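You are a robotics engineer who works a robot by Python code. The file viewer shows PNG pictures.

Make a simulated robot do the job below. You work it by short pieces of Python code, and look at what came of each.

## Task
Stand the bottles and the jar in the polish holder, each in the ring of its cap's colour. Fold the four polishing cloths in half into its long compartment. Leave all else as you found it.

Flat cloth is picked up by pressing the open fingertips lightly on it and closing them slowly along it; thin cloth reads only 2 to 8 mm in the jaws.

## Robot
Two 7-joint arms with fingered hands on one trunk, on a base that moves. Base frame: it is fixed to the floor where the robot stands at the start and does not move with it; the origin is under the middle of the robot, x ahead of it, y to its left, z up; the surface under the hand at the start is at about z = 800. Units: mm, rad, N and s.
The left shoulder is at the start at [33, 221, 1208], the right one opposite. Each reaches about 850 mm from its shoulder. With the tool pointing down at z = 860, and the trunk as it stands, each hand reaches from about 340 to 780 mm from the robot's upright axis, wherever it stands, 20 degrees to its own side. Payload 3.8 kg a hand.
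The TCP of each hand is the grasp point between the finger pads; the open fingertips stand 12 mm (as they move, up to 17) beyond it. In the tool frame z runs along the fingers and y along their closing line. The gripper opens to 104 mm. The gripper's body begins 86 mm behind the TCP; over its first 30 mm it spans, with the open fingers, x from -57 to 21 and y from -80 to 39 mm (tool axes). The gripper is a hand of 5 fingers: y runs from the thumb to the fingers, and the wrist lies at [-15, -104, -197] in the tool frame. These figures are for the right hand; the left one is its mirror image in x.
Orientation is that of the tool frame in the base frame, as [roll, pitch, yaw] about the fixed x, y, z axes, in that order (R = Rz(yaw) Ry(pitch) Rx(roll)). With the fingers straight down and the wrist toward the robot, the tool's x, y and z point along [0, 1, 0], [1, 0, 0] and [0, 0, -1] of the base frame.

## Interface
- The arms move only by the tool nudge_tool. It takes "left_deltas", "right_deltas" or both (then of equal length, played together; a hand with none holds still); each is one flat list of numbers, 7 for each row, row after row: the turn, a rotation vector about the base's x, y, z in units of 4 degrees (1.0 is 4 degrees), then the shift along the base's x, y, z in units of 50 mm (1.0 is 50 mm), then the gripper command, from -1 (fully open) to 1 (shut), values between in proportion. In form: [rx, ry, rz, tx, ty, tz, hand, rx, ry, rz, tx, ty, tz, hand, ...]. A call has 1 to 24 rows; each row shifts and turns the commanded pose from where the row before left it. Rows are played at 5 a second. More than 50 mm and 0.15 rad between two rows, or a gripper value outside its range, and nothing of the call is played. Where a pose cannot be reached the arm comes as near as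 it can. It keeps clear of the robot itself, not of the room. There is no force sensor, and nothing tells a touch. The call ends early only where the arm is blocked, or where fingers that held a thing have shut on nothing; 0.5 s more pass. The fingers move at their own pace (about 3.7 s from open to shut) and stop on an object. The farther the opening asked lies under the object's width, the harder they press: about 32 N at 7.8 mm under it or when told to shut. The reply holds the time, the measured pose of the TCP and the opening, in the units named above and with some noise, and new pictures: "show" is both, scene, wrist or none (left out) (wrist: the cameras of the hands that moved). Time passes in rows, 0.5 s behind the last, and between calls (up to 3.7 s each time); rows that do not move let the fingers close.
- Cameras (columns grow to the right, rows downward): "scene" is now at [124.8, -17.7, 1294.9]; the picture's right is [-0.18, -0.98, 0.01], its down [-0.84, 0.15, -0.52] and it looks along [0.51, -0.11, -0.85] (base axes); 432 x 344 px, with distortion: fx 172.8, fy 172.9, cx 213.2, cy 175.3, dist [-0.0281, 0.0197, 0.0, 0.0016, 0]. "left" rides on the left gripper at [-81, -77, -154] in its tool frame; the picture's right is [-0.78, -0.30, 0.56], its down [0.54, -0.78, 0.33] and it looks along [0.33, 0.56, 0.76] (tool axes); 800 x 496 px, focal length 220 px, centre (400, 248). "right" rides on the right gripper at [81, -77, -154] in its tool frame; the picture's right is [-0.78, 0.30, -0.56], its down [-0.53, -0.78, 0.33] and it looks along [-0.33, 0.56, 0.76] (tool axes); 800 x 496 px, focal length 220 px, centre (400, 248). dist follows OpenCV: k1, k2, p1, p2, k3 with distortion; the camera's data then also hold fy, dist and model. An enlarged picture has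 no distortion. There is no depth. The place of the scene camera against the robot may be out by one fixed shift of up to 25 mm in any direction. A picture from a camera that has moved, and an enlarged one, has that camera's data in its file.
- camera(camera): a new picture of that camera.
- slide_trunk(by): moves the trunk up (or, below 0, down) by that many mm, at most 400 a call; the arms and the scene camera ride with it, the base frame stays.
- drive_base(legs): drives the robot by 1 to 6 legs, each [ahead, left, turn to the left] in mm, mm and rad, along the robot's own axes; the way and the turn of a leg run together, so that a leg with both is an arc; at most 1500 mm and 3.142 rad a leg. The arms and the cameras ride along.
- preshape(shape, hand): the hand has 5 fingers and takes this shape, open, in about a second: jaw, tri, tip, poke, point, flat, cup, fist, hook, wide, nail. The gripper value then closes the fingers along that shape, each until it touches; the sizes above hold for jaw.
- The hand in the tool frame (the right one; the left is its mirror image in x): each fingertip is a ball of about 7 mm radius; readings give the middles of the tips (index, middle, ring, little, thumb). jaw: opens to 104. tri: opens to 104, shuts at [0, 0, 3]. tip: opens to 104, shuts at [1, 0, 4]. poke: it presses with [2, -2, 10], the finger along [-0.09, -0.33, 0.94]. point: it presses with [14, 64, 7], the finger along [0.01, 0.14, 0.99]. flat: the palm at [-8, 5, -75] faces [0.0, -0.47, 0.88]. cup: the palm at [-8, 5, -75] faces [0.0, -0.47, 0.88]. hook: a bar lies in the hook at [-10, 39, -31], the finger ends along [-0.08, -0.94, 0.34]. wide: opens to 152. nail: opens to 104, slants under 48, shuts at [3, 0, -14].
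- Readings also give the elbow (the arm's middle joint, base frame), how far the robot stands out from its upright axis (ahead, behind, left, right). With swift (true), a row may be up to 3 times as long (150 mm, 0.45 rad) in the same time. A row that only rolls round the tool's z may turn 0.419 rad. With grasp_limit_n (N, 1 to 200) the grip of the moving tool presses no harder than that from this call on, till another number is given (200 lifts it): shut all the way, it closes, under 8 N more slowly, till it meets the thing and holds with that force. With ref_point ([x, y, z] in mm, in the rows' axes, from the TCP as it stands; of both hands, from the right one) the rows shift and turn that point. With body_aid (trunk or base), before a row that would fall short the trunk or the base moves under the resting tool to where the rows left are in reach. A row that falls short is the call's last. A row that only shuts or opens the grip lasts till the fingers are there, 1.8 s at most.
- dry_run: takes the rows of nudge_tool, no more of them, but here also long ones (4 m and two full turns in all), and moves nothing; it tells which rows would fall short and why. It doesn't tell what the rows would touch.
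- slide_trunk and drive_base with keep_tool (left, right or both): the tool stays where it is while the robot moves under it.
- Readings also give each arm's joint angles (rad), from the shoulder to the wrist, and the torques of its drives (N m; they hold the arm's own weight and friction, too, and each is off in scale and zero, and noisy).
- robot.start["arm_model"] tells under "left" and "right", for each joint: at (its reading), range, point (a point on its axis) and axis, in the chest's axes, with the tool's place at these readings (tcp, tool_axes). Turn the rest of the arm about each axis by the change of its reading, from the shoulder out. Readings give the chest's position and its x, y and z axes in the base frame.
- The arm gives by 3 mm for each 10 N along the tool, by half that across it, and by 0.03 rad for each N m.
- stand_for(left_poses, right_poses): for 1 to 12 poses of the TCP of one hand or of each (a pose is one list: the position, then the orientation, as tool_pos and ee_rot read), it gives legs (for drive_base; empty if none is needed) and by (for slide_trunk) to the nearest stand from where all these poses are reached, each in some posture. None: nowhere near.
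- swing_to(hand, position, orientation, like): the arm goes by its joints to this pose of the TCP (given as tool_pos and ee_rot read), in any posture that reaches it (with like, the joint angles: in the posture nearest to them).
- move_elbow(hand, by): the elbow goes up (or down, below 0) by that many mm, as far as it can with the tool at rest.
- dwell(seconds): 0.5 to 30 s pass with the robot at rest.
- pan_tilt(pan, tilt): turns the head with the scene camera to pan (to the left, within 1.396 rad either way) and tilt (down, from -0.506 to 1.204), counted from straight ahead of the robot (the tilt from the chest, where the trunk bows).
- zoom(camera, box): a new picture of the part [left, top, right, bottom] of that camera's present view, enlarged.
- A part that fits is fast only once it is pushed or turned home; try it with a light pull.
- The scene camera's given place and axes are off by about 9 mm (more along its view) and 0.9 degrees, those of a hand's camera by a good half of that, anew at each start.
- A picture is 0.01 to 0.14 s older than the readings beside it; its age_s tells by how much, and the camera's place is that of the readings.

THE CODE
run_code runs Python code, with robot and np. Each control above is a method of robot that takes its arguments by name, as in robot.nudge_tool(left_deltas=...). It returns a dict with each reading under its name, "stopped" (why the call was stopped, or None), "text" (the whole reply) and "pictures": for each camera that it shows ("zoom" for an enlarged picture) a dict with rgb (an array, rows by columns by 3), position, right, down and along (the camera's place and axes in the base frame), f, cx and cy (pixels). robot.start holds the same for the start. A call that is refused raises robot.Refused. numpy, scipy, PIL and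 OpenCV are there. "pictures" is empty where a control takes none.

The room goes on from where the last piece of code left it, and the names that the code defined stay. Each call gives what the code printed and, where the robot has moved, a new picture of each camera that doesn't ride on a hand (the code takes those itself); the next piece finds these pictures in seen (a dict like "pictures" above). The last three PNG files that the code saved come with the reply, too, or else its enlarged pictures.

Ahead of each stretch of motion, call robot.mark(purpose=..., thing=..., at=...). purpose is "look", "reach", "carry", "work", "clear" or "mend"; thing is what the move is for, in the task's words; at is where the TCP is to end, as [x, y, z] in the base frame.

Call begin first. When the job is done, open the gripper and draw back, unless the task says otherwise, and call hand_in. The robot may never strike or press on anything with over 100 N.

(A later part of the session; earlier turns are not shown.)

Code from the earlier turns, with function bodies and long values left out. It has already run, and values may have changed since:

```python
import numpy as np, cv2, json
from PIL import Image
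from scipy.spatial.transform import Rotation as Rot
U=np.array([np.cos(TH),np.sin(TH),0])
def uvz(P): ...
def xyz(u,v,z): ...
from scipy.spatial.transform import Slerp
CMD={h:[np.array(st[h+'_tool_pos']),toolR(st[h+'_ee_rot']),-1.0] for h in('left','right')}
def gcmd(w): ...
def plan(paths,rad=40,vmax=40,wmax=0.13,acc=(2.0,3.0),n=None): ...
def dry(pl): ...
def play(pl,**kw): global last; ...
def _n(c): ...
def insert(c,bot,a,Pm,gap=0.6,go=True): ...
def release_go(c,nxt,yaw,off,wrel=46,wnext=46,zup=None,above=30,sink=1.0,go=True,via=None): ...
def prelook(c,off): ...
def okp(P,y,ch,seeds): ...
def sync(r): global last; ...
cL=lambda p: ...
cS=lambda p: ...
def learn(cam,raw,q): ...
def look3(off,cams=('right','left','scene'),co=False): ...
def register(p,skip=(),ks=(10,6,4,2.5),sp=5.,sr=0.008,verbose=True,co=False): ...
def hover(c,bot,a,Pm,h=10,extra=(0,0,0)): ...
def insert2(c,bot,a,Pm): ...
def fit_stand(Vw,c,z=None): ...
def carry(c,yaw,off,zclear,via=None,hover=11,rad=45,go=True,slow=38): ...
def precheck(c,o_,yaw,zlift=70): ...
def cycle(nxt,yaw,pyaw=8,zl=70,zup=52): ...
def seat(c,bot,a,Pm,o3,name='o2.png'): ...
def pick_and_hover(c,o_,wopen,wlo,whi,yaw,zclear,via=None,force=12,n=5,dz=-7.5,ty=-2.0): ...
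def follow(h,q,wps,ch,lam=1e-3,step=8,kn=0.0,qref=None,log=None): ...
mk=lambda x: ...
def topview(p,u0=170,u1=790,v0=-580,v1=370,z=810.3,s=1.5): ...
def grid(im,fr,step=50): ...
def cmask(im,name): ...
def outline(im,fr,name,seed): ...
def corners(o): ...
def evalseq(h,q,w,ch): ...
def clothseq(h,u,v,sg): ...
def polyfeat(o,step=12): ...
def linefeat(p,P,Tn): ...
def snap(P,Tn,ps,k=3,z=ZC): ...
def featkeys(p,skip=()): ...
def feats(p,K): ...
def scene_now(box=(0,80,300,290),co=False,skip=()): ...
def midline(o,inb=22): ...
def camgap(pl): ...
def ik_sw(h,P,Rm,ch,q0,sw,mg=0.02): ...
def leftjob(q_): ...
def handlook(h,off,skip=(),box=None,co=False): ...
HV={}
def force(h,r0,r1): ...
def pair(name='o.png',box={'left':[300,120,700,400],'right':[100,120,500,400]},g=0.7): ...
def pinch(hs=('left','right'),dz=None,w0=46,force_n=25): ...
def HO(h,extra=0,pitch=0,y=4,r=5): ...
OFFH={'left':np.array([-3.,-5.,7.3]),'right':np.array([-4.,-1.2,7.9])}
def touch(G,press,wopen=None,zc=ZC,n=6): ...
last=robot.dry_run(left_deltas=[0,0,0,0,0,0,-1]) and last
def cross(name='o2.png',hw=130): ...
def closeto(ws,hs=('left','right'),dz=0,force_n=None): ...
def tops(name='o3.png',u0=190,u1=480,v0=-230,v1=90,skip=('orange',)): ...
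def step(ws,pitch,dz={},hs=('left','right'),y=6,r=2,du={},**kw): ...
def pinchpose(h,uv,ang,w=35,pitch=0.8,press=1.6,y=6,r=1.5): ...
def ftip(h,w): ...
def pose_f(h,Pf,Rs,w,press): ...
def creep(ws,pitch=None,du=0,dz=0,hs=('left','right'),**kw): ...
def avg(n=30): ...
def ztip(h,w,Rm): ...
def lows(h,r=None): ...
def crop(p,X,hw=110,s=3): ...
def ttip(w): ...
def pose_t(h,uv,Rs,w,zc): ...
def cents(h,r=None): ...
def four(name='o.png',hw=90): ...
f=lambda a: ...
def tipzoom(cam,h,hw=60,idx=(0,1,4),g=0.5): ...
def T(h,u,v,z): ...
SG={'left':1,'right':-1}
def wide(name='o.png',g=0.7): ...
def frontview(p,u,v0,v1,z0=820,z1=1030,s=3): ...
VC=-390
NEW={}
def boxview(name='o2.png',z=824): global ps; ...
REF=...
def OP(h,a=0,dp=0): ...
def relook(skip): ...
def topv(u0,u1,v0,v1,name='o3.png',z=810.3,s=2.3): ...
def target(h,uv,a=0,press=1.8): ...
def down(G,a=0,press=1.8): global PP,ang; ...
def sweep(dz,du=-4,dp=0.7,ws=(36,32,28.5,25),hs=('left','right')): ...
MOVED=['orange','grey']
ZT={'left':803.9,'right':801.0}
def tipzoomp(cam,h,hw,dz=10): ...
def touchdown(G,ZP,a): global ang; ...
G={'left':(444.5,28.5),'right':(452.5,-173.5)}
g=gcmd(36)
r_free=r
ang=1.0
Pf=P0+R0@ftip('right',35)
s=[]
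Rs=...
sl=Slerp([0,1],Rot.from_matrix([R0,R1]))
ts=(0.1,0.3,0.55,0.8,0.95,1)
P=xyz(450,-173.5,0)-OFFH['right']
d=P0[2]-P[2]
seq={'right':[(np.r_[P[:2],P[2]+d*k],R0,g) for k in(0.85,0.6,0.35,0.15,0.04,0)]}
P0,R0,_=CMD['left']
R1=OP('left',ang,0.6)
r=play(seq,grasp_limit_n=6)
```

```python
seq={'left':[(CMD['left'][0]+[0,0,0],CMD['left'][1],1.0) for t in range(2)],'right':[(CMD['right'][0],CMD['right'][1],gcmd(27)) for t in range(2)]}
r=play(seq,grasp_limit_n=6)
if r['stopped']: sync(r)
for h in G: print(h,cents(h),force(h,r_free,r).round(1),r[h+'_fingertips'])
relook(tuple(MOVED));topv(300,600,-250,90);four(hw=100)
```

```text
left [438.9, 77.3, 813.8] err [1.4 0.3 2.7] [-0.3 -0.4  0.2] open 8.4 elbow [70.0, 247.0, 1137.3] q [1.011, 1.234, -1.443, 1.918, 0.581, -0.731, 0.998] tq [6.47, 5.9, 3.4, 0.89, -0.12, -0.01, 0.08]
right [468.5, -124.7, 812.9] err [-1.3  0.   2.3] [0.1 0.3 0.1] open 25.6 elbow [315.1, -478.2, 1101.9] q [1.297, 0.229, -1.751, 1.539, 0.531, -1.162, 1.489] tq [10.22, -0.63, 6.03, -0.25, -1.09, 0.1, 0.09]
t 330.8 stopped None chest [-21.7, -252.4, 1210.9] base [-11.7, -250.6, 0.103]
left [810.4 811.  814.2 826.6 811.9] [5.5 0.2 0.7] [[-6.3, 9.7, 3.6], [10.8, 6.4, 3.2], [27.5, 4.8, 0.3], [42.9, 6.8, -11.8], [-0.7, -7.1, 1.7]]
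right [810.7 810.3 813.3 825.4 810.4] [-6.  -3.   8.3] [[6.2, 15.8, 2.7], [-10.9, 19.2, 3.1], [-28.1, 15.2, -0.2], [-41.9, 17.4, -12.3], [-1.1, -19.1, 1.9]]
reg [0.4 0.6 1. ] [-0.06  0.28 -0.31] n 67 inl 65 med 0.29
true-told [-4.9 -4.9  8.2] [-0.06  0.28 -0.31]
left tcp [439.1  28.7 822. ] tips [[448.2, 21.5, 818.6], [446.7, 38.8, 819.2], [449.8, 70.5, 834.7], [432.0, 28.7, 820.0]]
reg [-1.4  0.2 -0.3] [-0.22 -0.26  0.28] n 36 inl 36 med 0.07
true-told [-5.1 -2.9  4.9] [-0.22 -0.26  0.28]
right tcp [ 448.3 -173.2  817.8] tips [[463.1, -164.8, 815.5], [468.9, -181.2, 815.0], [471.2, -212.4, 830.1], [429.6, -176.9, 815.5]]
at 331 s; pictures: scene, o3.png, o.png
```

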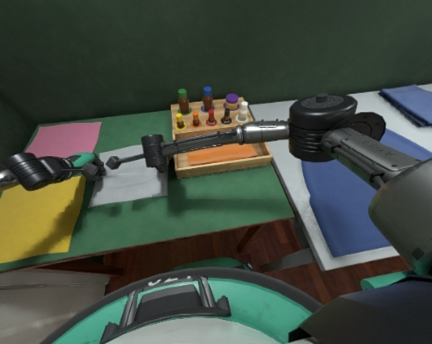

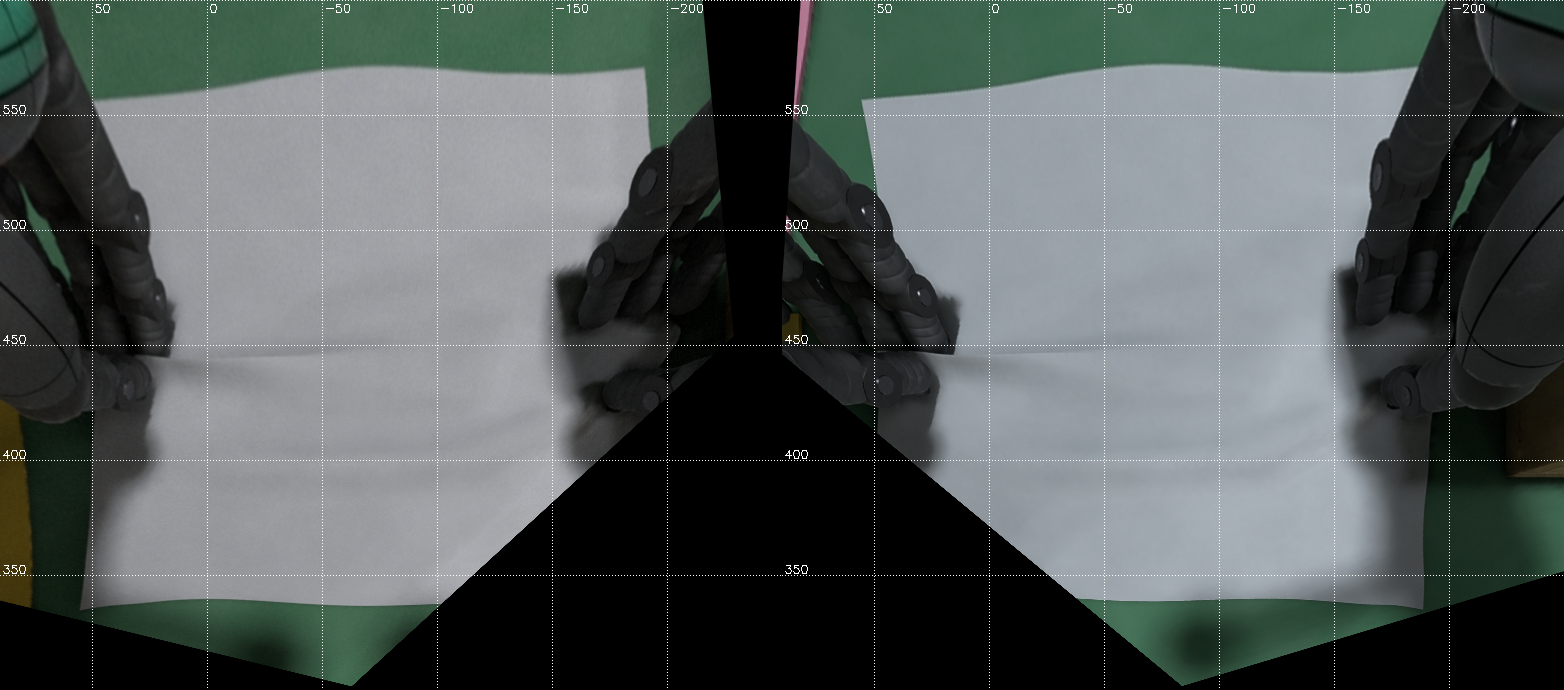

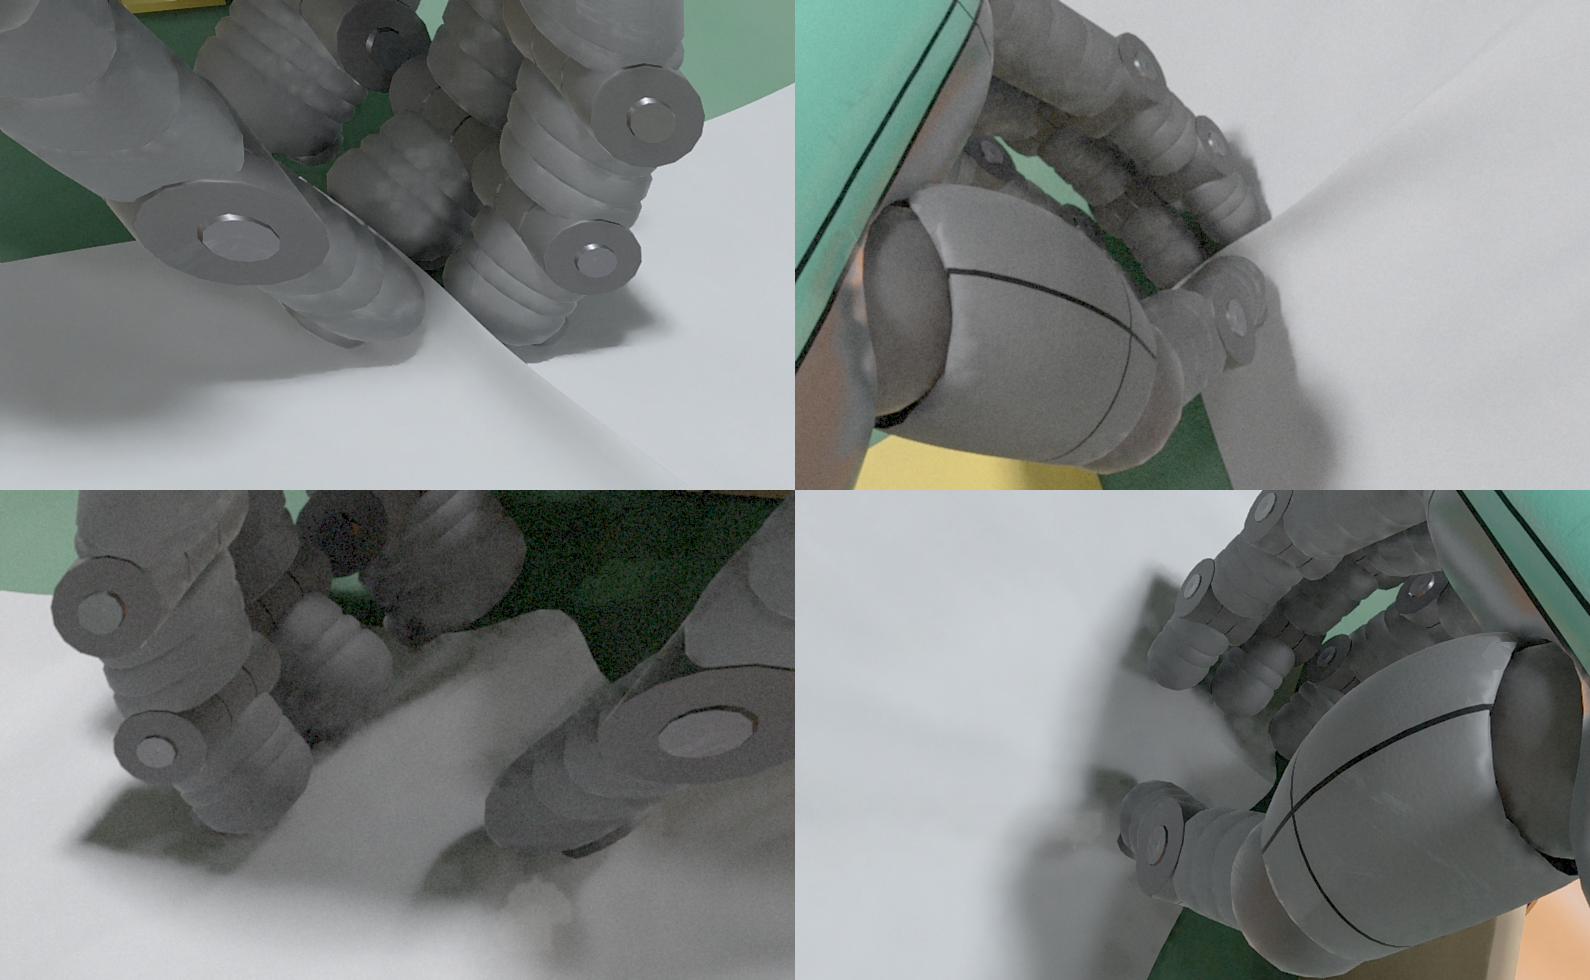

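```python
P0,R0,_=CMD['right']
r=play({'right':[(P0+[0,0,-0.2],OP('right',ang,0.3),gcmd(16)) for t in range(2)]},grasp_limit_n=6)
if r['stopped']: sync(r)
for h in G: print(h,cents(h),r[h+'_opening'],r[h+'_fingertips'])
four(hw=100)
```

```text
right [467.5, -124.3, 813.0] err [-2.3  0.4  2.6] [0.  0.2 0.1] open 20.0 elbow [315.7, -477.1, 1105.1] q [1.312, 0.227, -1.772, 1.546, 0.529, -1.161, 1.51] tq [10.8, 0.04, 6.13, -0.15, -1.05, 0.01, 0.1]
t 331.8 stopped None chest [-21.8, -252.4, 1210.4] base [-11.7, -250.6, 0.103]
left [810.6 811.4 815.3 827.2 812.3] 6.0 [[-5.8, 9.0, 3.8], [10.8, 6.4, 3.2], [27.6, 3.0, -0.4], [43.8, 4.9, -11.9], [-0.7, -7.1, 1.7]]
right [809.7 810.7 813.8 824.7 810.4] 20.0 [[5.8, 11.7, 3.8], [-10.2, 14.8, 2.8], [-27.8, 11.9, -0.5], [-43.5, 12.6, -11.5], [0.0, -14.3, 2.1]]
at 332 s; pictures: scene, o.png
```

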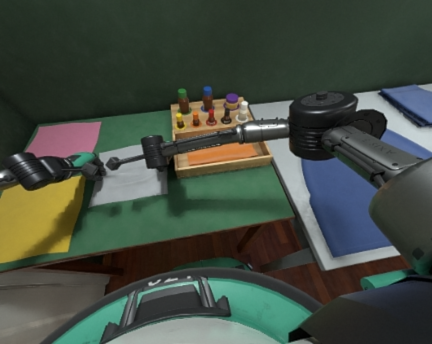

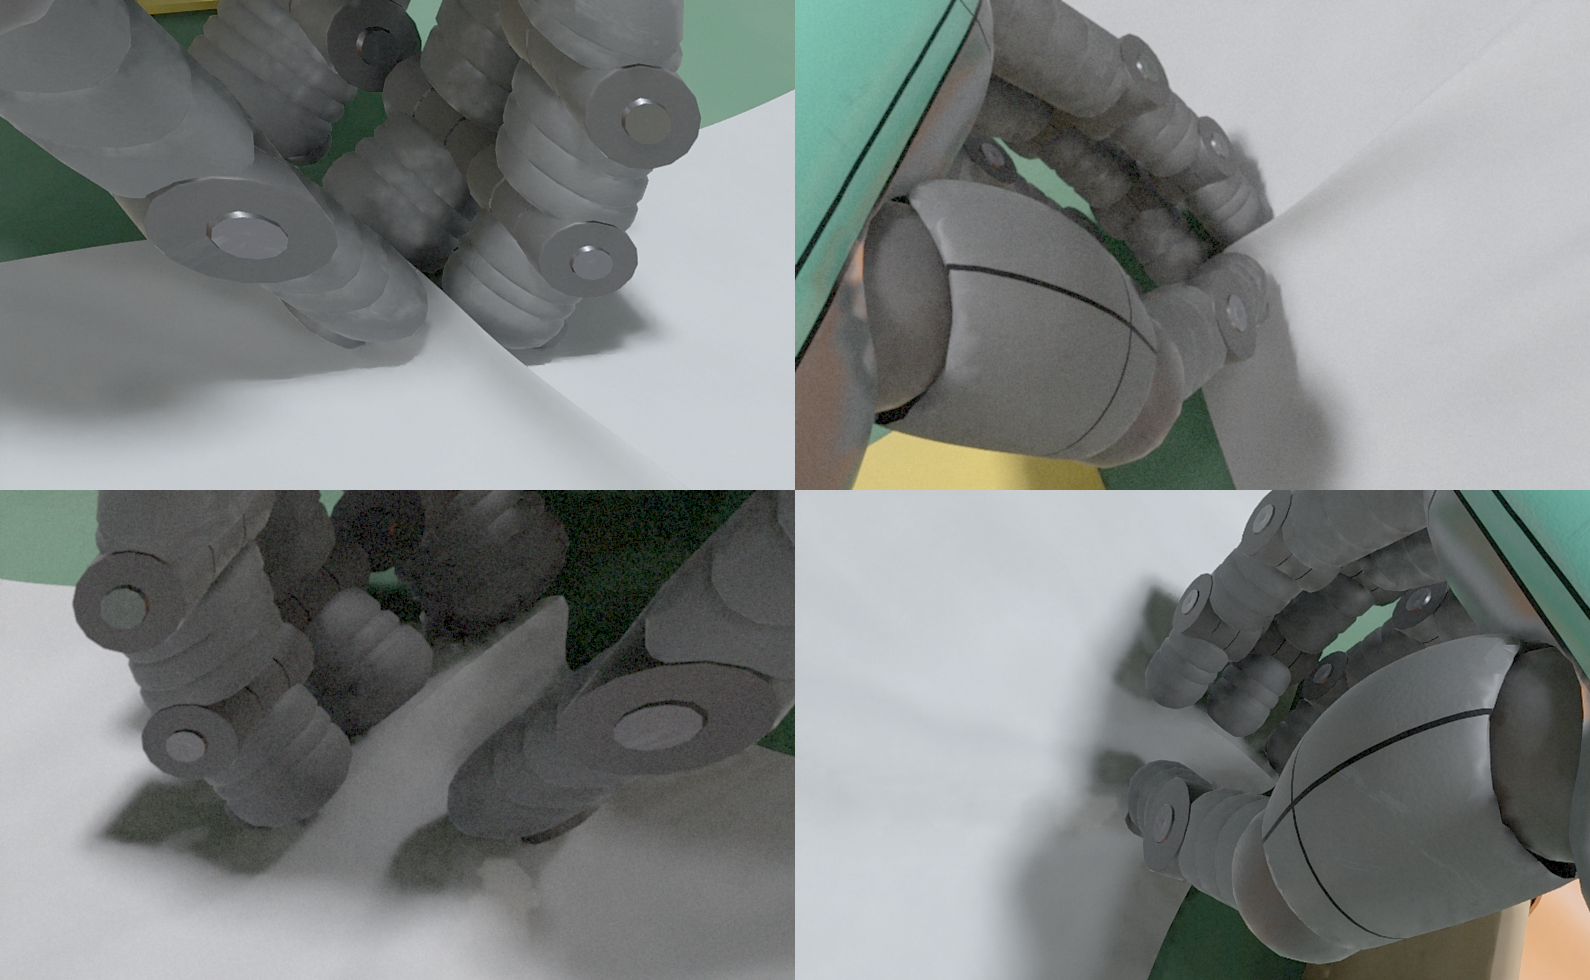

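```python
P0,R0,_=CMD['right']
r=play({'right':[(P0,OP('right',ang,-0.3),1.0) for t in range(3)]},grasp_limit_n=6)
if r['stopped']: sync(r)
for h in G: print(h,cents(h),r[h+'_opening'],r[h+'_fingertips'])
four(hw=100)
```

```text
right [468.3, -124.0, 812.9] err [-1.5  0.7  2.5] [ 0.4 -0.3  0.2] open 14.8 elbow [315.7, -477.1, 1105.1] q [1.311, 0.227, -1.772, 1.543, 0.531, -1.155, 1.506] tq [10.17, 0.1, 5.82, 0.06, -0.89, 0.02, 0.11]
t 333.1 stopped None chest [-22.1, -252.5, 1210.5] base [-11.7, -250.6, 0.103]
left [810.7 810.7 815.5 827.8 813. ] 2.4 [[-6.1, 8.3, 4.1], [11.2, 6.2, 4.4], [27.3, 2.8, -0.2], [43.3, 2.9, -12.1], [-0.5, -7.3, 1.5]]
right [810.1 810.  812.9 824.7 810.8] 14.8 [[5.9, 10.0, 3.2], [-11.0, 13.7, 3.3], [-28.6, 9.0, 0.1], [-42.5, 11.5, -11.8], [-0.5, -13.2, 1.6]]
at 333 s; pictures: scene, o.png
```

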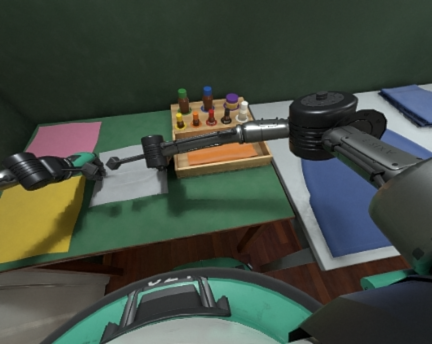

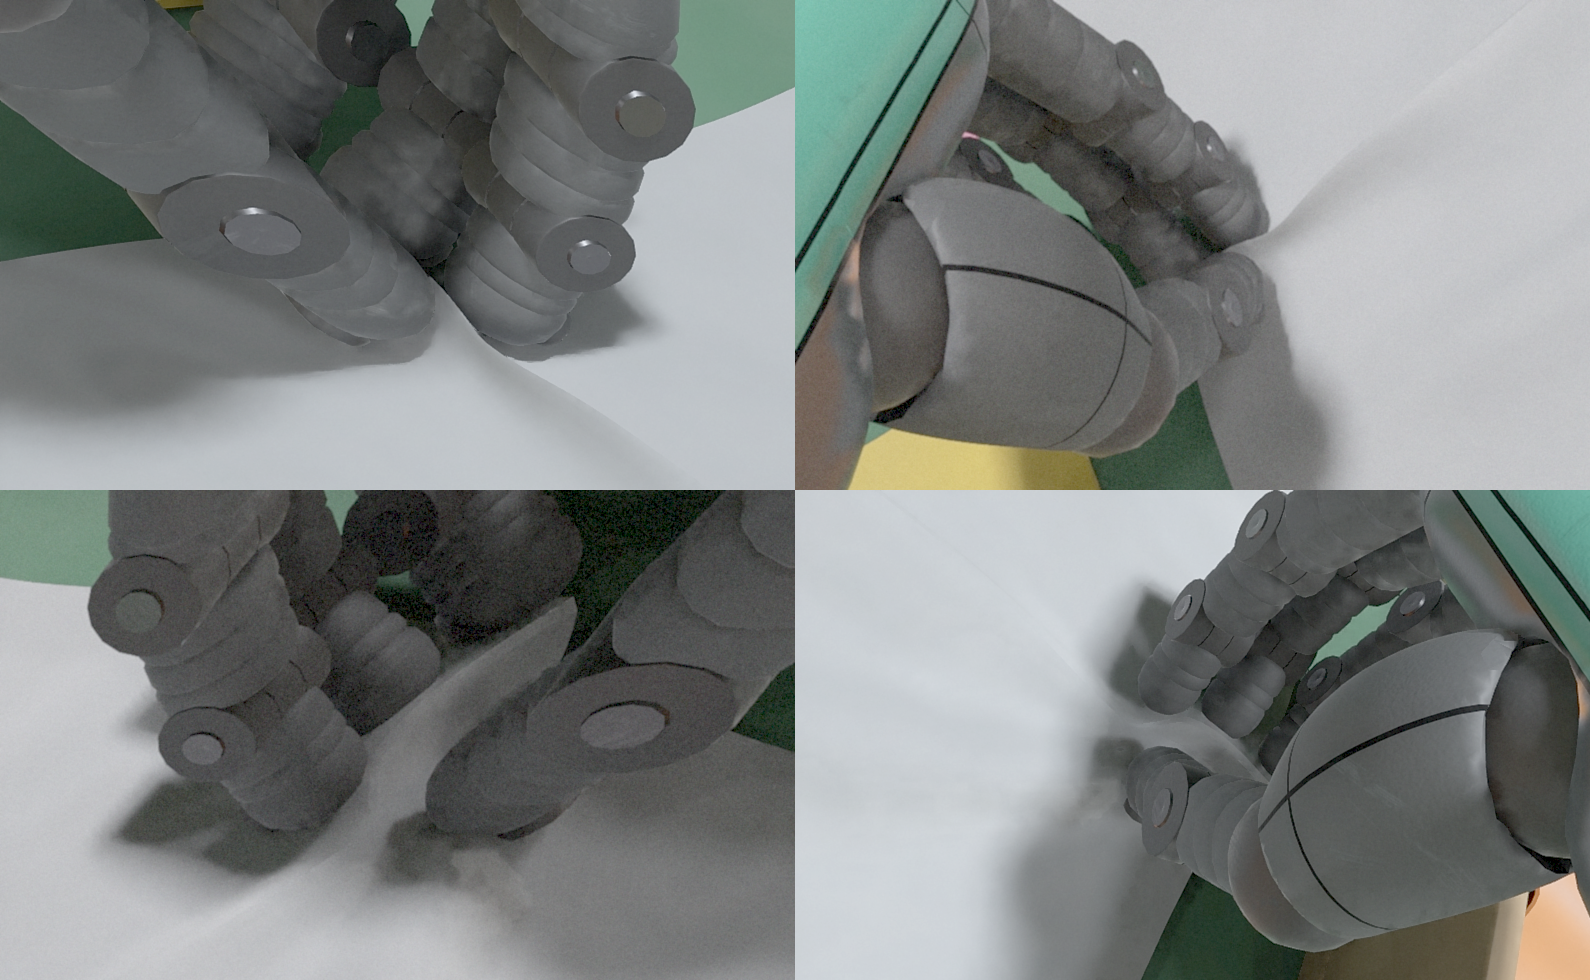

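```python
r=play({'right':[(CMD['right'][0]+[0,0,0.3*(i+1)],CMD['right'][1],1.0) for i in range(6)],'left':[(CMD['left'][0]+[0,0,0.3*(i+1)],CMD['left'][1],1.0) for i in range(6)]},grasp_limit_n=6)
if r['stopped']: sync(r)
for h in G: print(h,cents(h),r[h+'_opening'],r[h+'_fingertips'])
four(hw=100)
```

```text
right [470.6, -124.8, 812.1] err [ 0.8 -0.1 -0.1] [ 0.4 -0.1  0.2] open 12.8 elbow [316.0, -477.8, 1105.0] q [1.311, 0.23, -1.768, 1.539, 0.536, -1.15, 1.501] tq [10.83, -0.83, 6.08, 2.7, -0.36, -0.09, 0.06]
left [439.3, 77.0, 814.5] err [ 1.8 -0.   1.6] [-0.3 -0.3  0.1] open 2.6 elbow [69.9, 246.9, 1137.0] q [1.014, 1.236, -1.442, 1.923, 0.586, -0.737, 0.995] tq [7.34, 5.06, 4.26, -0.09, -0.3, 0.08, 0.05]
t 334.9 stopped None chest [-21.0, -252.0, 1210.5] base [-11.7, -250.6, 0.103]
left [810.5 810.5 814.5 827.5 812.5] 2.6 [[-6.1, 8.3, 4.1], [10.9, 4.9, 4.4], [28.2, 0.7, 0.6], [43.3, 2.9, -12.1], [-1.1, -8.1, 1.8]]
right [809.5 808.9 812.3 823.6 811.9] 12.8 [[6.1, 9.1, 3.0], [-10.4, 10.9, 3.5], [-27.5, 8.6, -0.2], [-43.3, 10.7, -11.6], [1.5, -7.7, 0.0]]
at 335 s; pictures: scene, o.png
```

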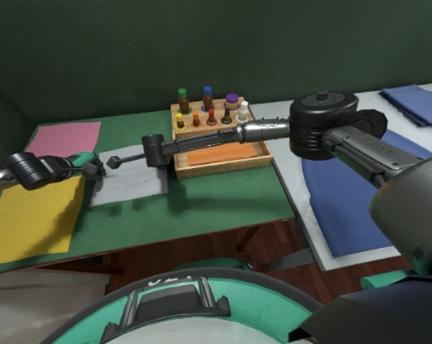

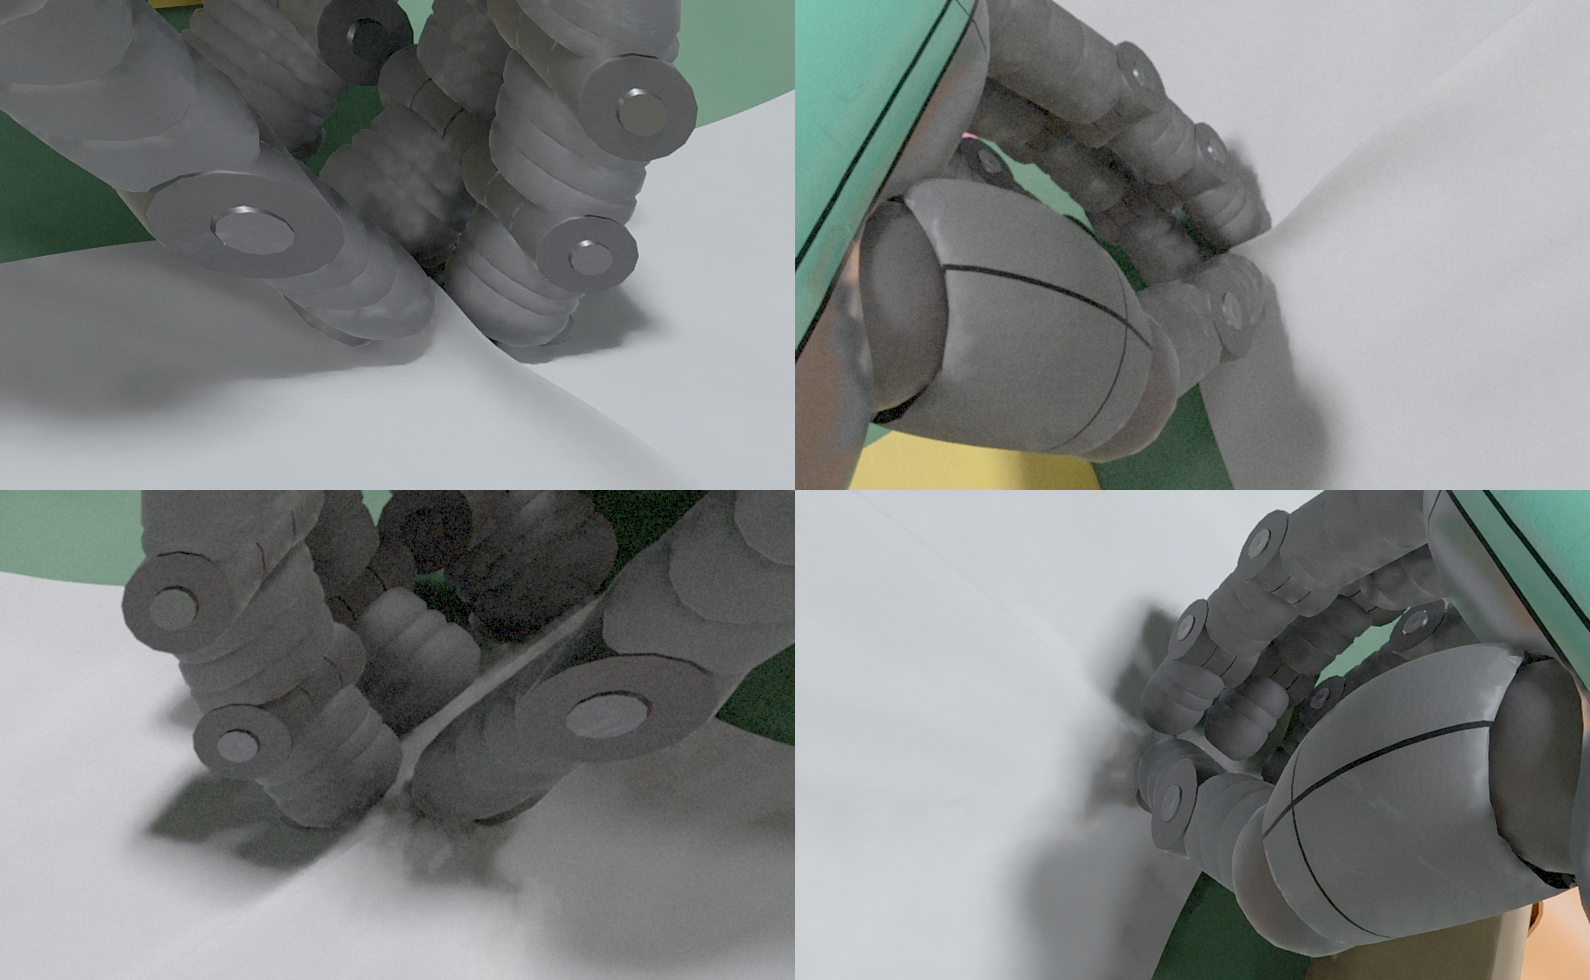

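```python
robot.mark(purpose='carry',thing='grey polishing cloth',at=[float(x) for x in T('right',430,-206,1000)])
r=play({h:[(CMD[h][0]+[0,0,dz],CMD[h][1],1.0) for dz in(0.3,1,3,7,14,23,31,36)] for h in G})
if r['stopped']: sync(r)
for h in G: print(h,r[h+'_opening'],r[h+'_fingertips'])
four(hw=170)
```

```text
left [437.8, 77.4, 848.4] err [ 0.3  0.4 -0.5] [-0.2 -0.1  0.1] open 2.4 elbow [61.8, 252.0, 1149.2] q [1.058, 1.283, -1.407, 1.991, 0.675, -0.796, 0.939] tq [8.4, 5.34, 5.9, 0.51, -0.65, 0.48, 0.08]
right [469.9, -124.4, 847.5] err [ 0.1  0.3 -0.7] [ 0.4 -0.   0.2] open 6.2 elbow [321.0, -485.0, 1118.0] q [1.354, 0.255, -1.721, 1.609, 0.586, -1.213, 1.47] tq [11.78, -0.66, 7.8, 2.45, -0.71, -0.06, 0.03]
t 336.9 stopped None chest [-20.7, -251.8, 1210.5] base [-11.7, -250.6, 0.103]
left 2.4 [[-6.4, 6.9, 4.6], [10.9, 4.9, 4.4], [28.2, 0.7, 0.6], [43.3, 2.9, -12.1], [0.0, -8.1, 2.1]]
right 6.2 [[6.0, 8.8, 2.5], [-11.1, 8.6, 2.8], [-27.4, 4.9, 0.0], [-42.7, 7.3, -12.6], [0.4, -4.6, 1.4]]
at 338 s; pictures: scene, o.png
```

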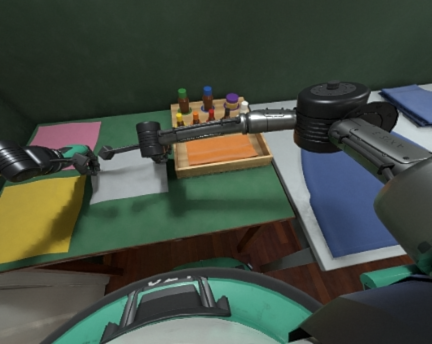

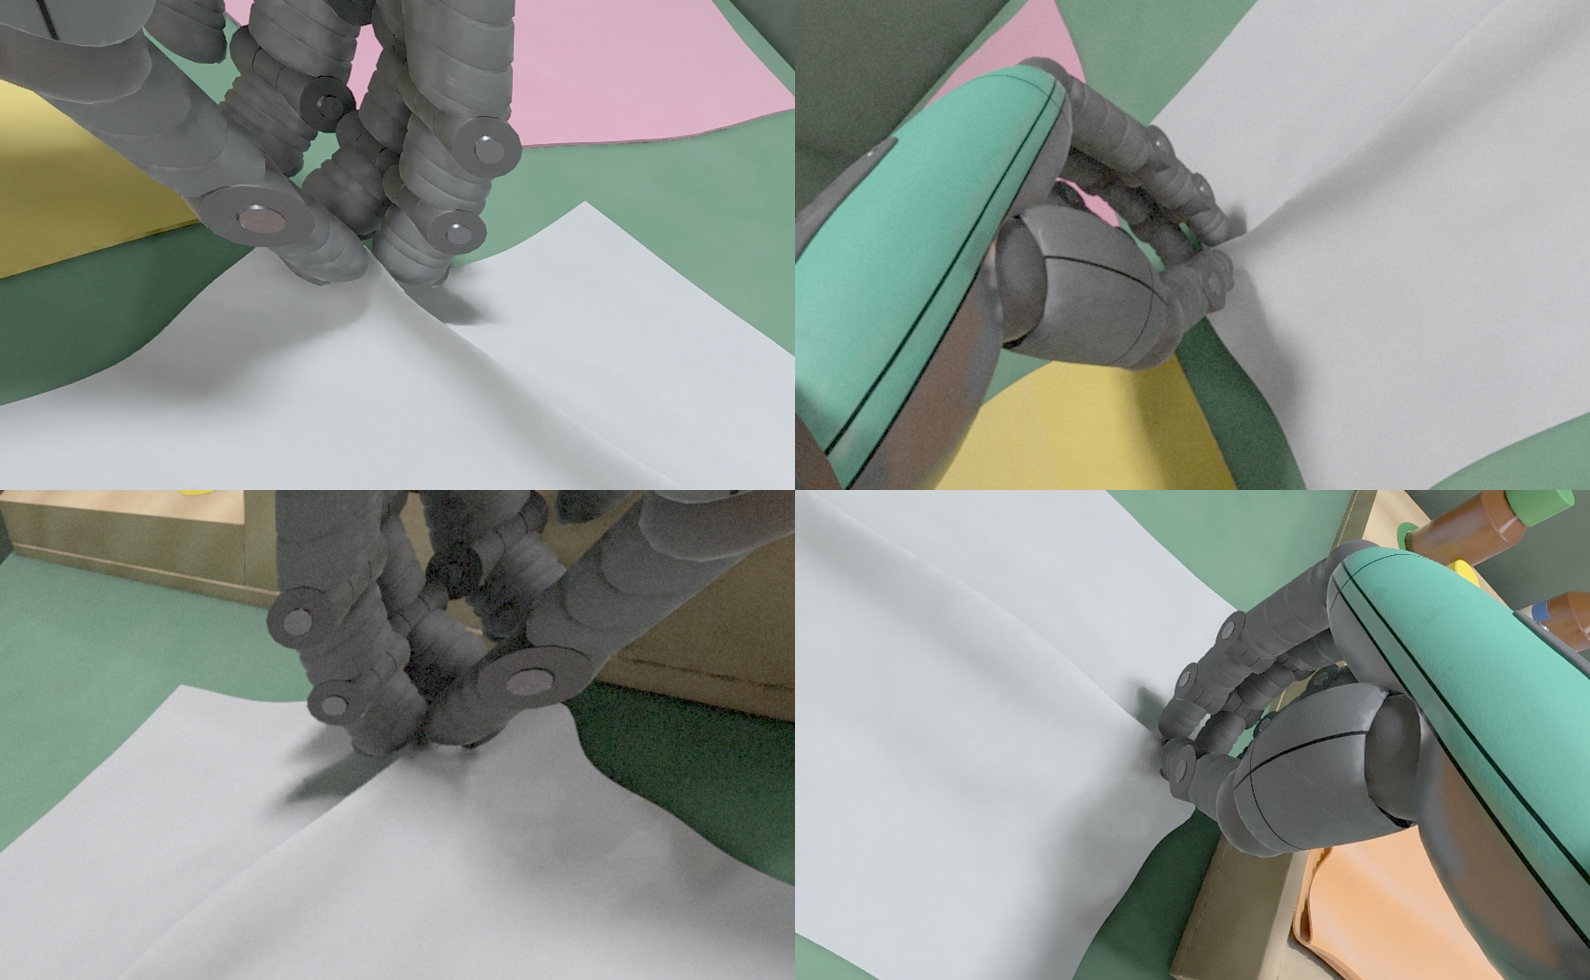

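```python
OFFH['left']=np.array([-4.5,-4.0,5.5]);OFFH['right']=np.array([-4.5,-2.0,4.0])
O={h:HO(h,0,0,y=7,r=0.5) for h in G};O5={h:HO(h,0,-8,y=8,r=1.5) for h in G}
def carry_to(u0,vc0,half=100.5,ue=420,ze=985):
    return {h:[(T(h,u0,vc0+SG[h]*half,965),O[h],1.0),(T(h,430,vc0-60+SG[h]*half,1004),O[h],1.0),(T(h,ue+2,VC+SG[h]*100,1004),O[h],1.0),(T(h,ue,VC+SG[h]*99.5,ze),O[h],1.0)] for h in G}
w=carry_to(440,-72.5)
pl=plan(w,rad=30,vmax=30,acc=(3,5));print(len(pl['left']),camgap(pl),dry(pl))
lay={h:[(T(h,420,VC+SG[h]*99.5,958),O[h],1.0),(T(h,440,VC+SG[h]*99.5,938),O[h],1.0),(T(h,505,VC+SG[h]*99,878),O5[h],1.0),(T(h,535,VC+SG[h]*98,850),O5[h],1.0)] for h in G}
pl2=plan({h:w[h]+lay[h] for h in G},rad=30,vmax=45,acc=(0.5,0.5));print(len(pl2['left']),camgap(pl2),dry(pl2))
```

```text
19 [54, 55, 55, 56, 57, 57, 57, 57, 57, 57, 56, 56, 56, 56, 56, 56, 55, 55, 55] every row is in reach
left fingertips at the last pose, as now bent (base frame): [[459.0, -249.0, 974.0], [457.0, -232.0, 974.0], [453.0, -215.0, 978.0], [456.0, -200.0, 990.0], [444.0, -243.0, 976.0]]
right fingertips at the last pose, as now bent (base frame): [[477.0, -436.0, 978.0], [481.0, -452.0, 978.0], [482.0, -470.0, 980.0], [487.0, -484.0, 992.0], [466.0, -444.0, 980.0]]
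15 [55, 56, 57, 57, 57, 57, 56, 56, 56, 56, 55, 55, 56, 56, 54] every row is in reach
left fingertips at the last pose, as now bent (base frame): [[572.0, -239.0, 838.0], [571.0, -222.0, 838.0], [568.0, -205.0, 842.0], [572.0, -189.0, 853.0], [558.0, -232.0, 842.0]]
right fingertips at the last pose, as now bent (base frame): [[590.0, -423.0, 842.0], [595.0, -439.0, 841.0], [597.0, -456.0, 844.0], [604.0, -470.0, 855.0], [580.0, -431.0, 845.0]]
at 338 s; pictures: scene
```

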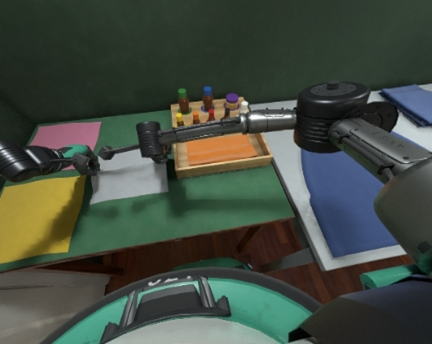

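```python
print(CMD)
print(OFFH)
print({h:[(np.round(uvz(p[0]),1)) for p in w[h]] for h in w})
print({h:[(np.round(uvz(p[0]),1)) for p in lay[h]] for h in lay})
```

```text
{'left': [array([437.46906993,  77.03473849, 848.9       ]), array([[ 0.00412464,  0.99964619,  0.026277  ],
       [ 0.99973428, -0.00471812,  0.02256356],
       [ 0.02267956,  0.02617695, -0.99940002]]), 1.0], 'right': [array([ 469.77297216, -124.70818518,  848.2       ]), array([[-0.2374518 ,  0.97117669,  0.02079608],
       [ 0.97138522,  0.23727857,  0.01047089],
       [ 0.00523462,  0.02268733, -0.99972891]]), 1.0]}
{'left': array([-4.5, -4. ,  5.5]), 'right': array([-4.5, -2. ,  4. ])}
{'left': [array([444.9,  31.5, 959.5]), array([434.9, -28.5, 998.5]), array([ 426.9, -286.5,  998.5]), array([ 424.9, -287. ,  979.5])], 'right': [array([ 444.7, -171.5,  961. ]), array([ 434.7, -231.5, 1000. ]), array([ 426.7, -488.5, 1000. ]), array([ 424.7, -488. ,  981. ])]}
{'left': [array([ 424.9, -287. ,  952.5]), array([ 444.9, -287. ,  932.5]), array([ 509.9, -287.5,  872.5]), array([ 539.9, -288.5,  844.5])], 'right': [array([ 424.7, -488. ,  954. ]), array([ 444.7, -488. ,  934. ]), array([ 509.7, -487.5,  874. ]), array([ 539.7, -486.5,  846. ])]}
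at 338 s; pictures: none, as the robot has not moved
```

```python
robot.mark(purpose="carry",thing="grey polishing cloth",at=[float(x) for x in w['right'][-1][0]])
r=play(pl)
relook(tuple(MOVED))
print(NEW,OFFH)
ps=robot.camera(camera='scene')['pictures']['scene']
ims=[frontview(HV[h],420,-560,-220,z0=810,z1=1010,s=2) for h in('left','right')]
Image.fromarray(np.hstack(ims)).save('o1.png')
Image.fromarray(np.vstack([robot.camera(camera=h)['pictures'][h]['rgb'] for h in('left','right')])).save('o2.png')
```

```text
STOPPED time_s: 341.6
left_tool_pos: [449.8, -182.3, 997.6]
left_ee_rot: [3.14, 0.009, 1.554]
left_opening: 2.4
left_shape: jaw
left_fingertips: [[-6.4, 6.9, 4.6], [10.9, 4.9, 4.4], [28.2, 0.7, 0.6], [43.3, 2.9, -12.1], [0.0, -8.1, 2.1]]
left_joint angles: [1.403, 0.611, -1.361, 2.046, 0.803, -1.513, 1.257]
left_joint torques: [11.41, 0.34, 6.19, -0.01, -1.21, 0.51, 0.17]
left_elbow: [229.1, 141.0, 1150.0]
right_tool_pos: [469.0, -384.1, 999.2]
right_ee_rot: [3.14, -0.01, 1.791]
right_opening: 0.0
right_shape: jaw
right_fingertips: [[6.2, 4.8, 4.8], [-10.6, 3.2, 4.1], [-28.6, 3.8, 0.0], [-43.0, 4.4, -11.8], [0.3, -4.3, 3.2]]
right_joint angles: [1.56, 1.176, -1.51, 2.215, 0.991, -1.19, 1.028]
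right_joint torques: [8.97, 0.34, 7.65, -0.09, -0.56, 0.15, 0.1]
right_elbow: [206.0, -709.9, 1196.1]
left joints allow a turn about the tool's z of: [3.84, -1.92]
right joints allow a turn about the tool's z of: [2.094, -3.665]
trunk travel left (down, up): [-282.0, 174.0]
robot x, y, heading: [-11.7, -250.5, 0.103]
stands out: [520.0, 350.0, 430.0, 540.0]
chest position: [-20.6, -250.9, 1210.6]
chest axes: [[0.9914, 0.1024, -0.0817], [-0.1028, 0.9947, -0.0008], [0.0812, 0.0092, 0.9967]]
head pan, tilt: [-0.185, 0.941]
stopped in row 15 (right hand): the held thing left the tool; the commanded pose is now the measured one
left [449.8, -182.3, 997.6] err [-1.6 60.8 18.1] [-0.  -0.1  0.3] open 2.4 elbow [229.1, 141.0, 1150.0] q [1.403, 0.611, -1.361, 2.046, 0.803, -1.513, 1.257] tq [11.41, 0.34, 6.19, -0.01, -1.21, 0.51, 0.17]
right [469.0, -384.1, 999.2] err [-2.3 59.  18.2] [ 0.1 -0.1 -0.1] open 0.0 elbow [206.0, -709.9, 1196.1] q [1.56, 1.176, -1.51, 2.215, 0.991, -1.19, 1.028] tq [8.97, 0.34, 7.65, -0.09, -0.56, 0.15, 0.1]
t 341.6 stopped stopped in row 15 (right hand): the held thing left the tool; the commanded pose is now the measured one chest [-20.6, -250.9, 1210.6] base [-11.7, -250.5, 0.103]
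reg [-0.3  3.8  0.7] [ 0.02  0.18 -0.24] n 326 inl 314 med 0.35
true-told [-5.  -0.5  6. ] [ 0.02  0.18 -0.24]
left tcp [ 424.3 -226.3 1003.6] tips [[430.4, -233.5, 999.1], [430.5, -216.0, 999.1], [432.2, -183.5, 1015.3], [416.3, -225.3, 1001.5]]
reg [-3.4  3.6 -0.3] [-0.36 -0.07  0.4 ] n 295 inl 294 med 0.24
true-told [-7.3  1.3  4.2] [-0.36 -0.07  0.4 ]
right tcp [ 421.2 -427.  1003.4] tips [[425.2, -420.2, 998.7], [425.6, -437.1, 999.2], [430.7, -469.2, 1014.8], [416.9, -427.1, 1000.2]]
{'left': array([-5.01230008, -0.46895577,  6.00873089]), 'right': array([-7.29267206,  1.32396701,  4.2383834 ])} {'left': array([-4.5, -4. ,  5.5]), 'right': array([-4.5, -2. ,  4. ])}
at 345 s; pictures: scene, o1.png, o2.png
```

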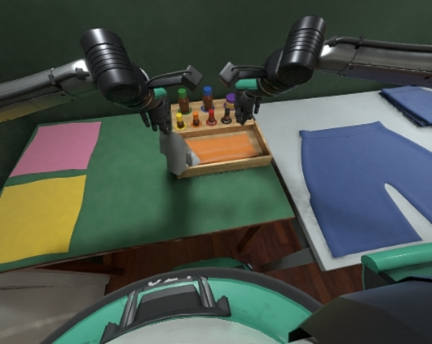

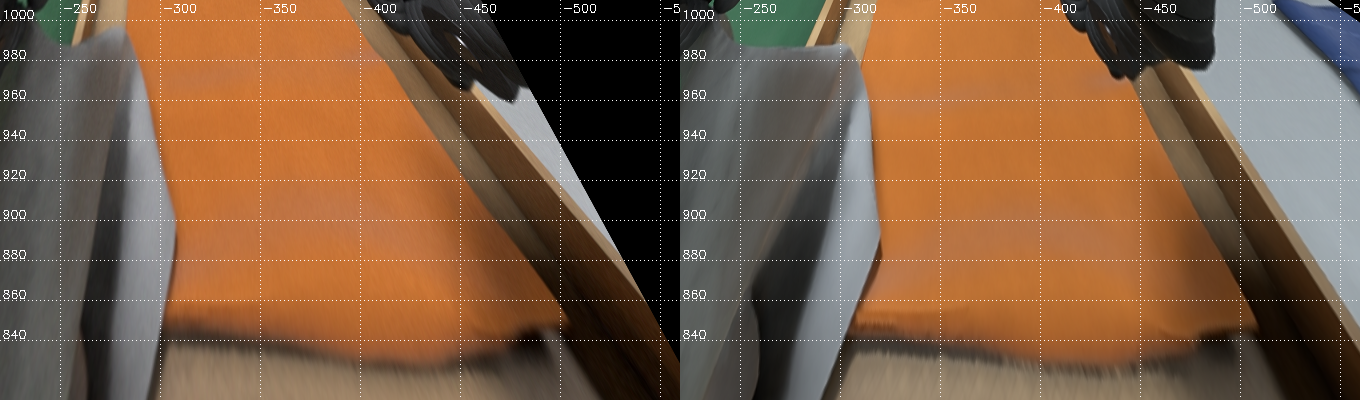

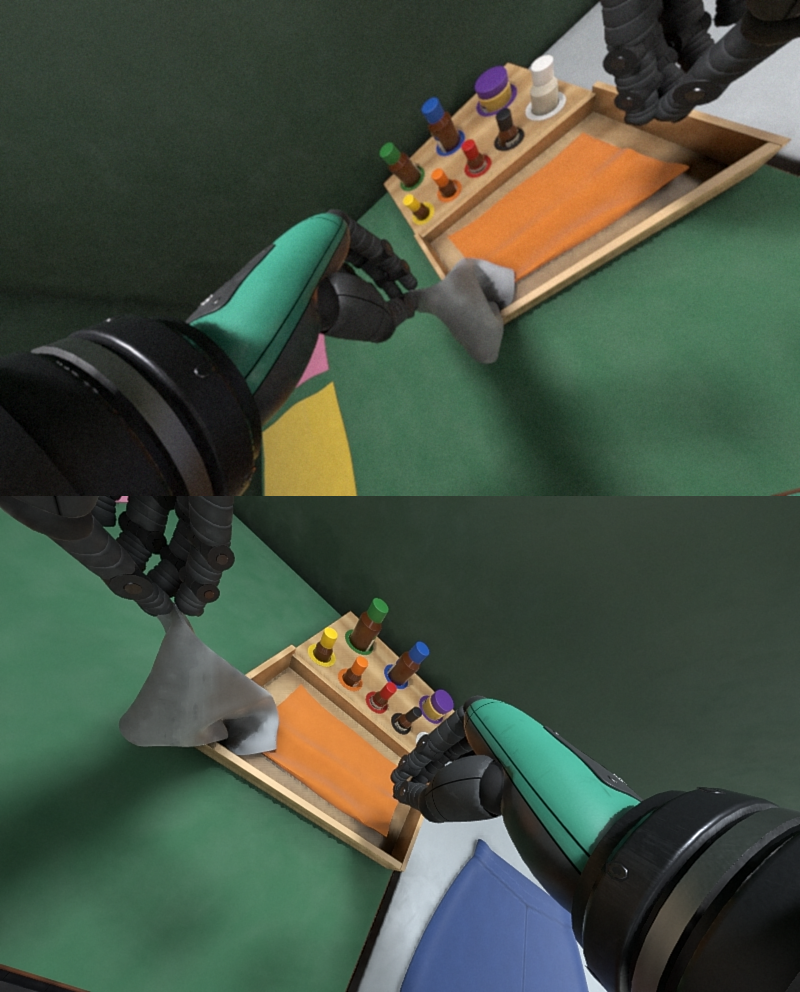

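```python
sync(last)
a=robot.zoom(camera='right',box=[90,80,320,290])['pictures']['zoom']['rgb']
b=robot.zoom(camera='left',box=[370,220,560,390])['pictures']['zoom']['rgb']
c=robot.zoom(camera='scene',box=[130,100,230,200])['pictures']['zoom']['rgb']
print(a.shape,b.shape,c.shape)
def rs(x,h): return cv2.resize(x,(int(x.shape[1]*h/x.shape[0]),h))
Image.fromarray(np.hstack([rs(a,560),rs(b,560),rs(c,560)])).save('o1.png')
```

```text
left [449.8, -182.3, 997.6] err [0. 0. 0.] [0. 0. 0.] open 2.4 elbow [229.1, 141.0, 1150.0] q [1.403, 0.611, -1.361, 2.046, 0.803, -1.513, 1.257] tq [11.41, 0.34, 6.19, -0.01, -1.21, 0.51, 0.17]
right [469.0, -384.1, 999.2] err [0. 0. 0.] [0. 0. 0.] open 0.0 elbow [206.0, -709.9, 1196.1] q [1.56, 1.176, -1.51, 2.215, 0.991, -1.19, 1.028] tq [8.97, 0.34, 7.65, -0.09, -0.56, 0.15, 0.1]
t 341.6 stopped stopped in row 15 (right hand): the held thing left the tool; the commanded pose is now the measured one chest [-20.6, -250.9, 1210.6] base [-11.7, -250.5, 0.103]
(496, 800, 3) (496, 800, 3) (343, 432, 3)
at 347 s; pictures: none, as the robot has not moved
```

View o1.png

```text
The path o1.png is not an absolute path, it should start with `/`. Maybe you meant /o1.png?
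```

```python
import os
print(os.getcwd())
Image.fromarray(a).save('z1.png');Image.fromarray(b).save('z2.png');Image.fromarray(rs(c,600)).save('z3.png')
```

```text
/workdir/runs/start0
at 347 s; pictures: z1.png, z2.png, z3.png
```

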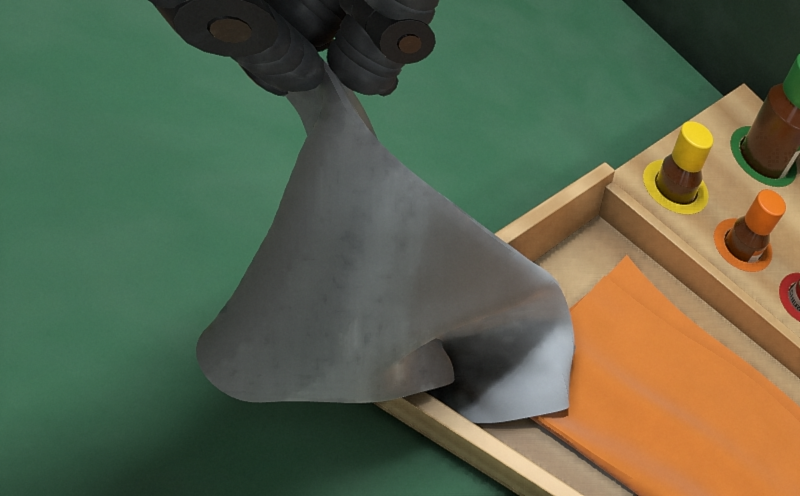

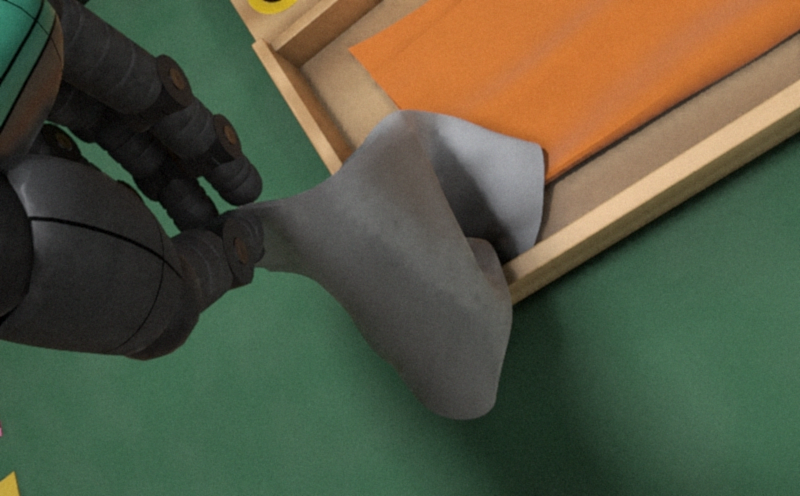

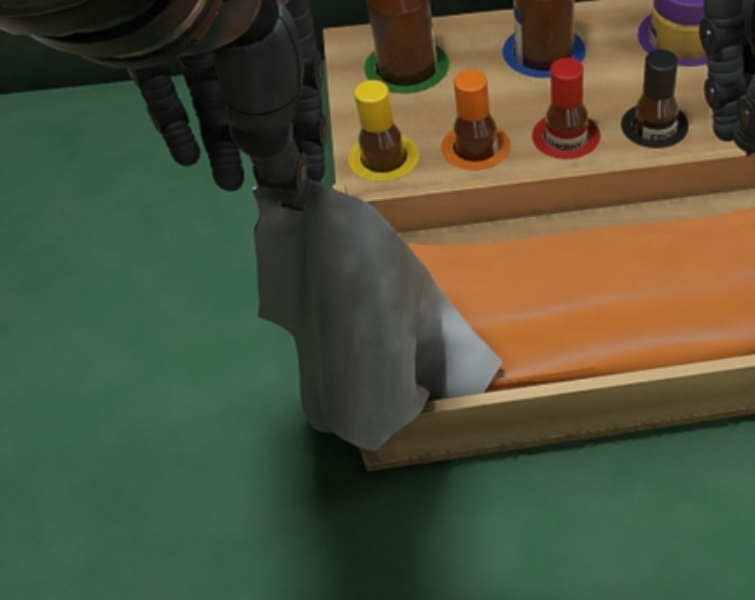

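```python
OFFH['left']=NEW['left'].copy();OFFH['right']=NEW['right'].copy()
g36=gcmd(36)
w={'left':[(T('left',424,-212,1060),O['left'],1.0),(T('left',426,-180,1088),O['left'],1.0),(T('left',430,-115,1088),O['left'],1.0)],
   'right':[(T('right',421,-425,1000),O['right'],g36),(T('right',424,-405,990),O['right'],g36),(T('right',428,-360,975),O['right'],g36)]}
pl=plan(w,rad=25,vmax=20)
print(camgap(pl),len(pl['left']));print(dry(pl))
```

```text
[58, 64, 75, 90, 106, 120, 131, 139, 145, 148, 150] 11
every row is in reach
left fingertips at the last pose, as now bent (base frame): [[451.0, -78.0, 1077.0], [449.0, -61.0, 1077.0], [445.0, -44.0, 1081.0], [448.0, -29.0, 1093.0], [436.0, -71.0, 1079.0]]
right fingertips at the last pose, as now bent (base frame): [[471.0, -311.0, 966.0], [474.0, -328.0, 967.0], [479.0, -344.0, 971.0], [483.0, -359.0, 983.0], [464.0, -319.0, 968.0]]
at 349 s; pictures: scene
```

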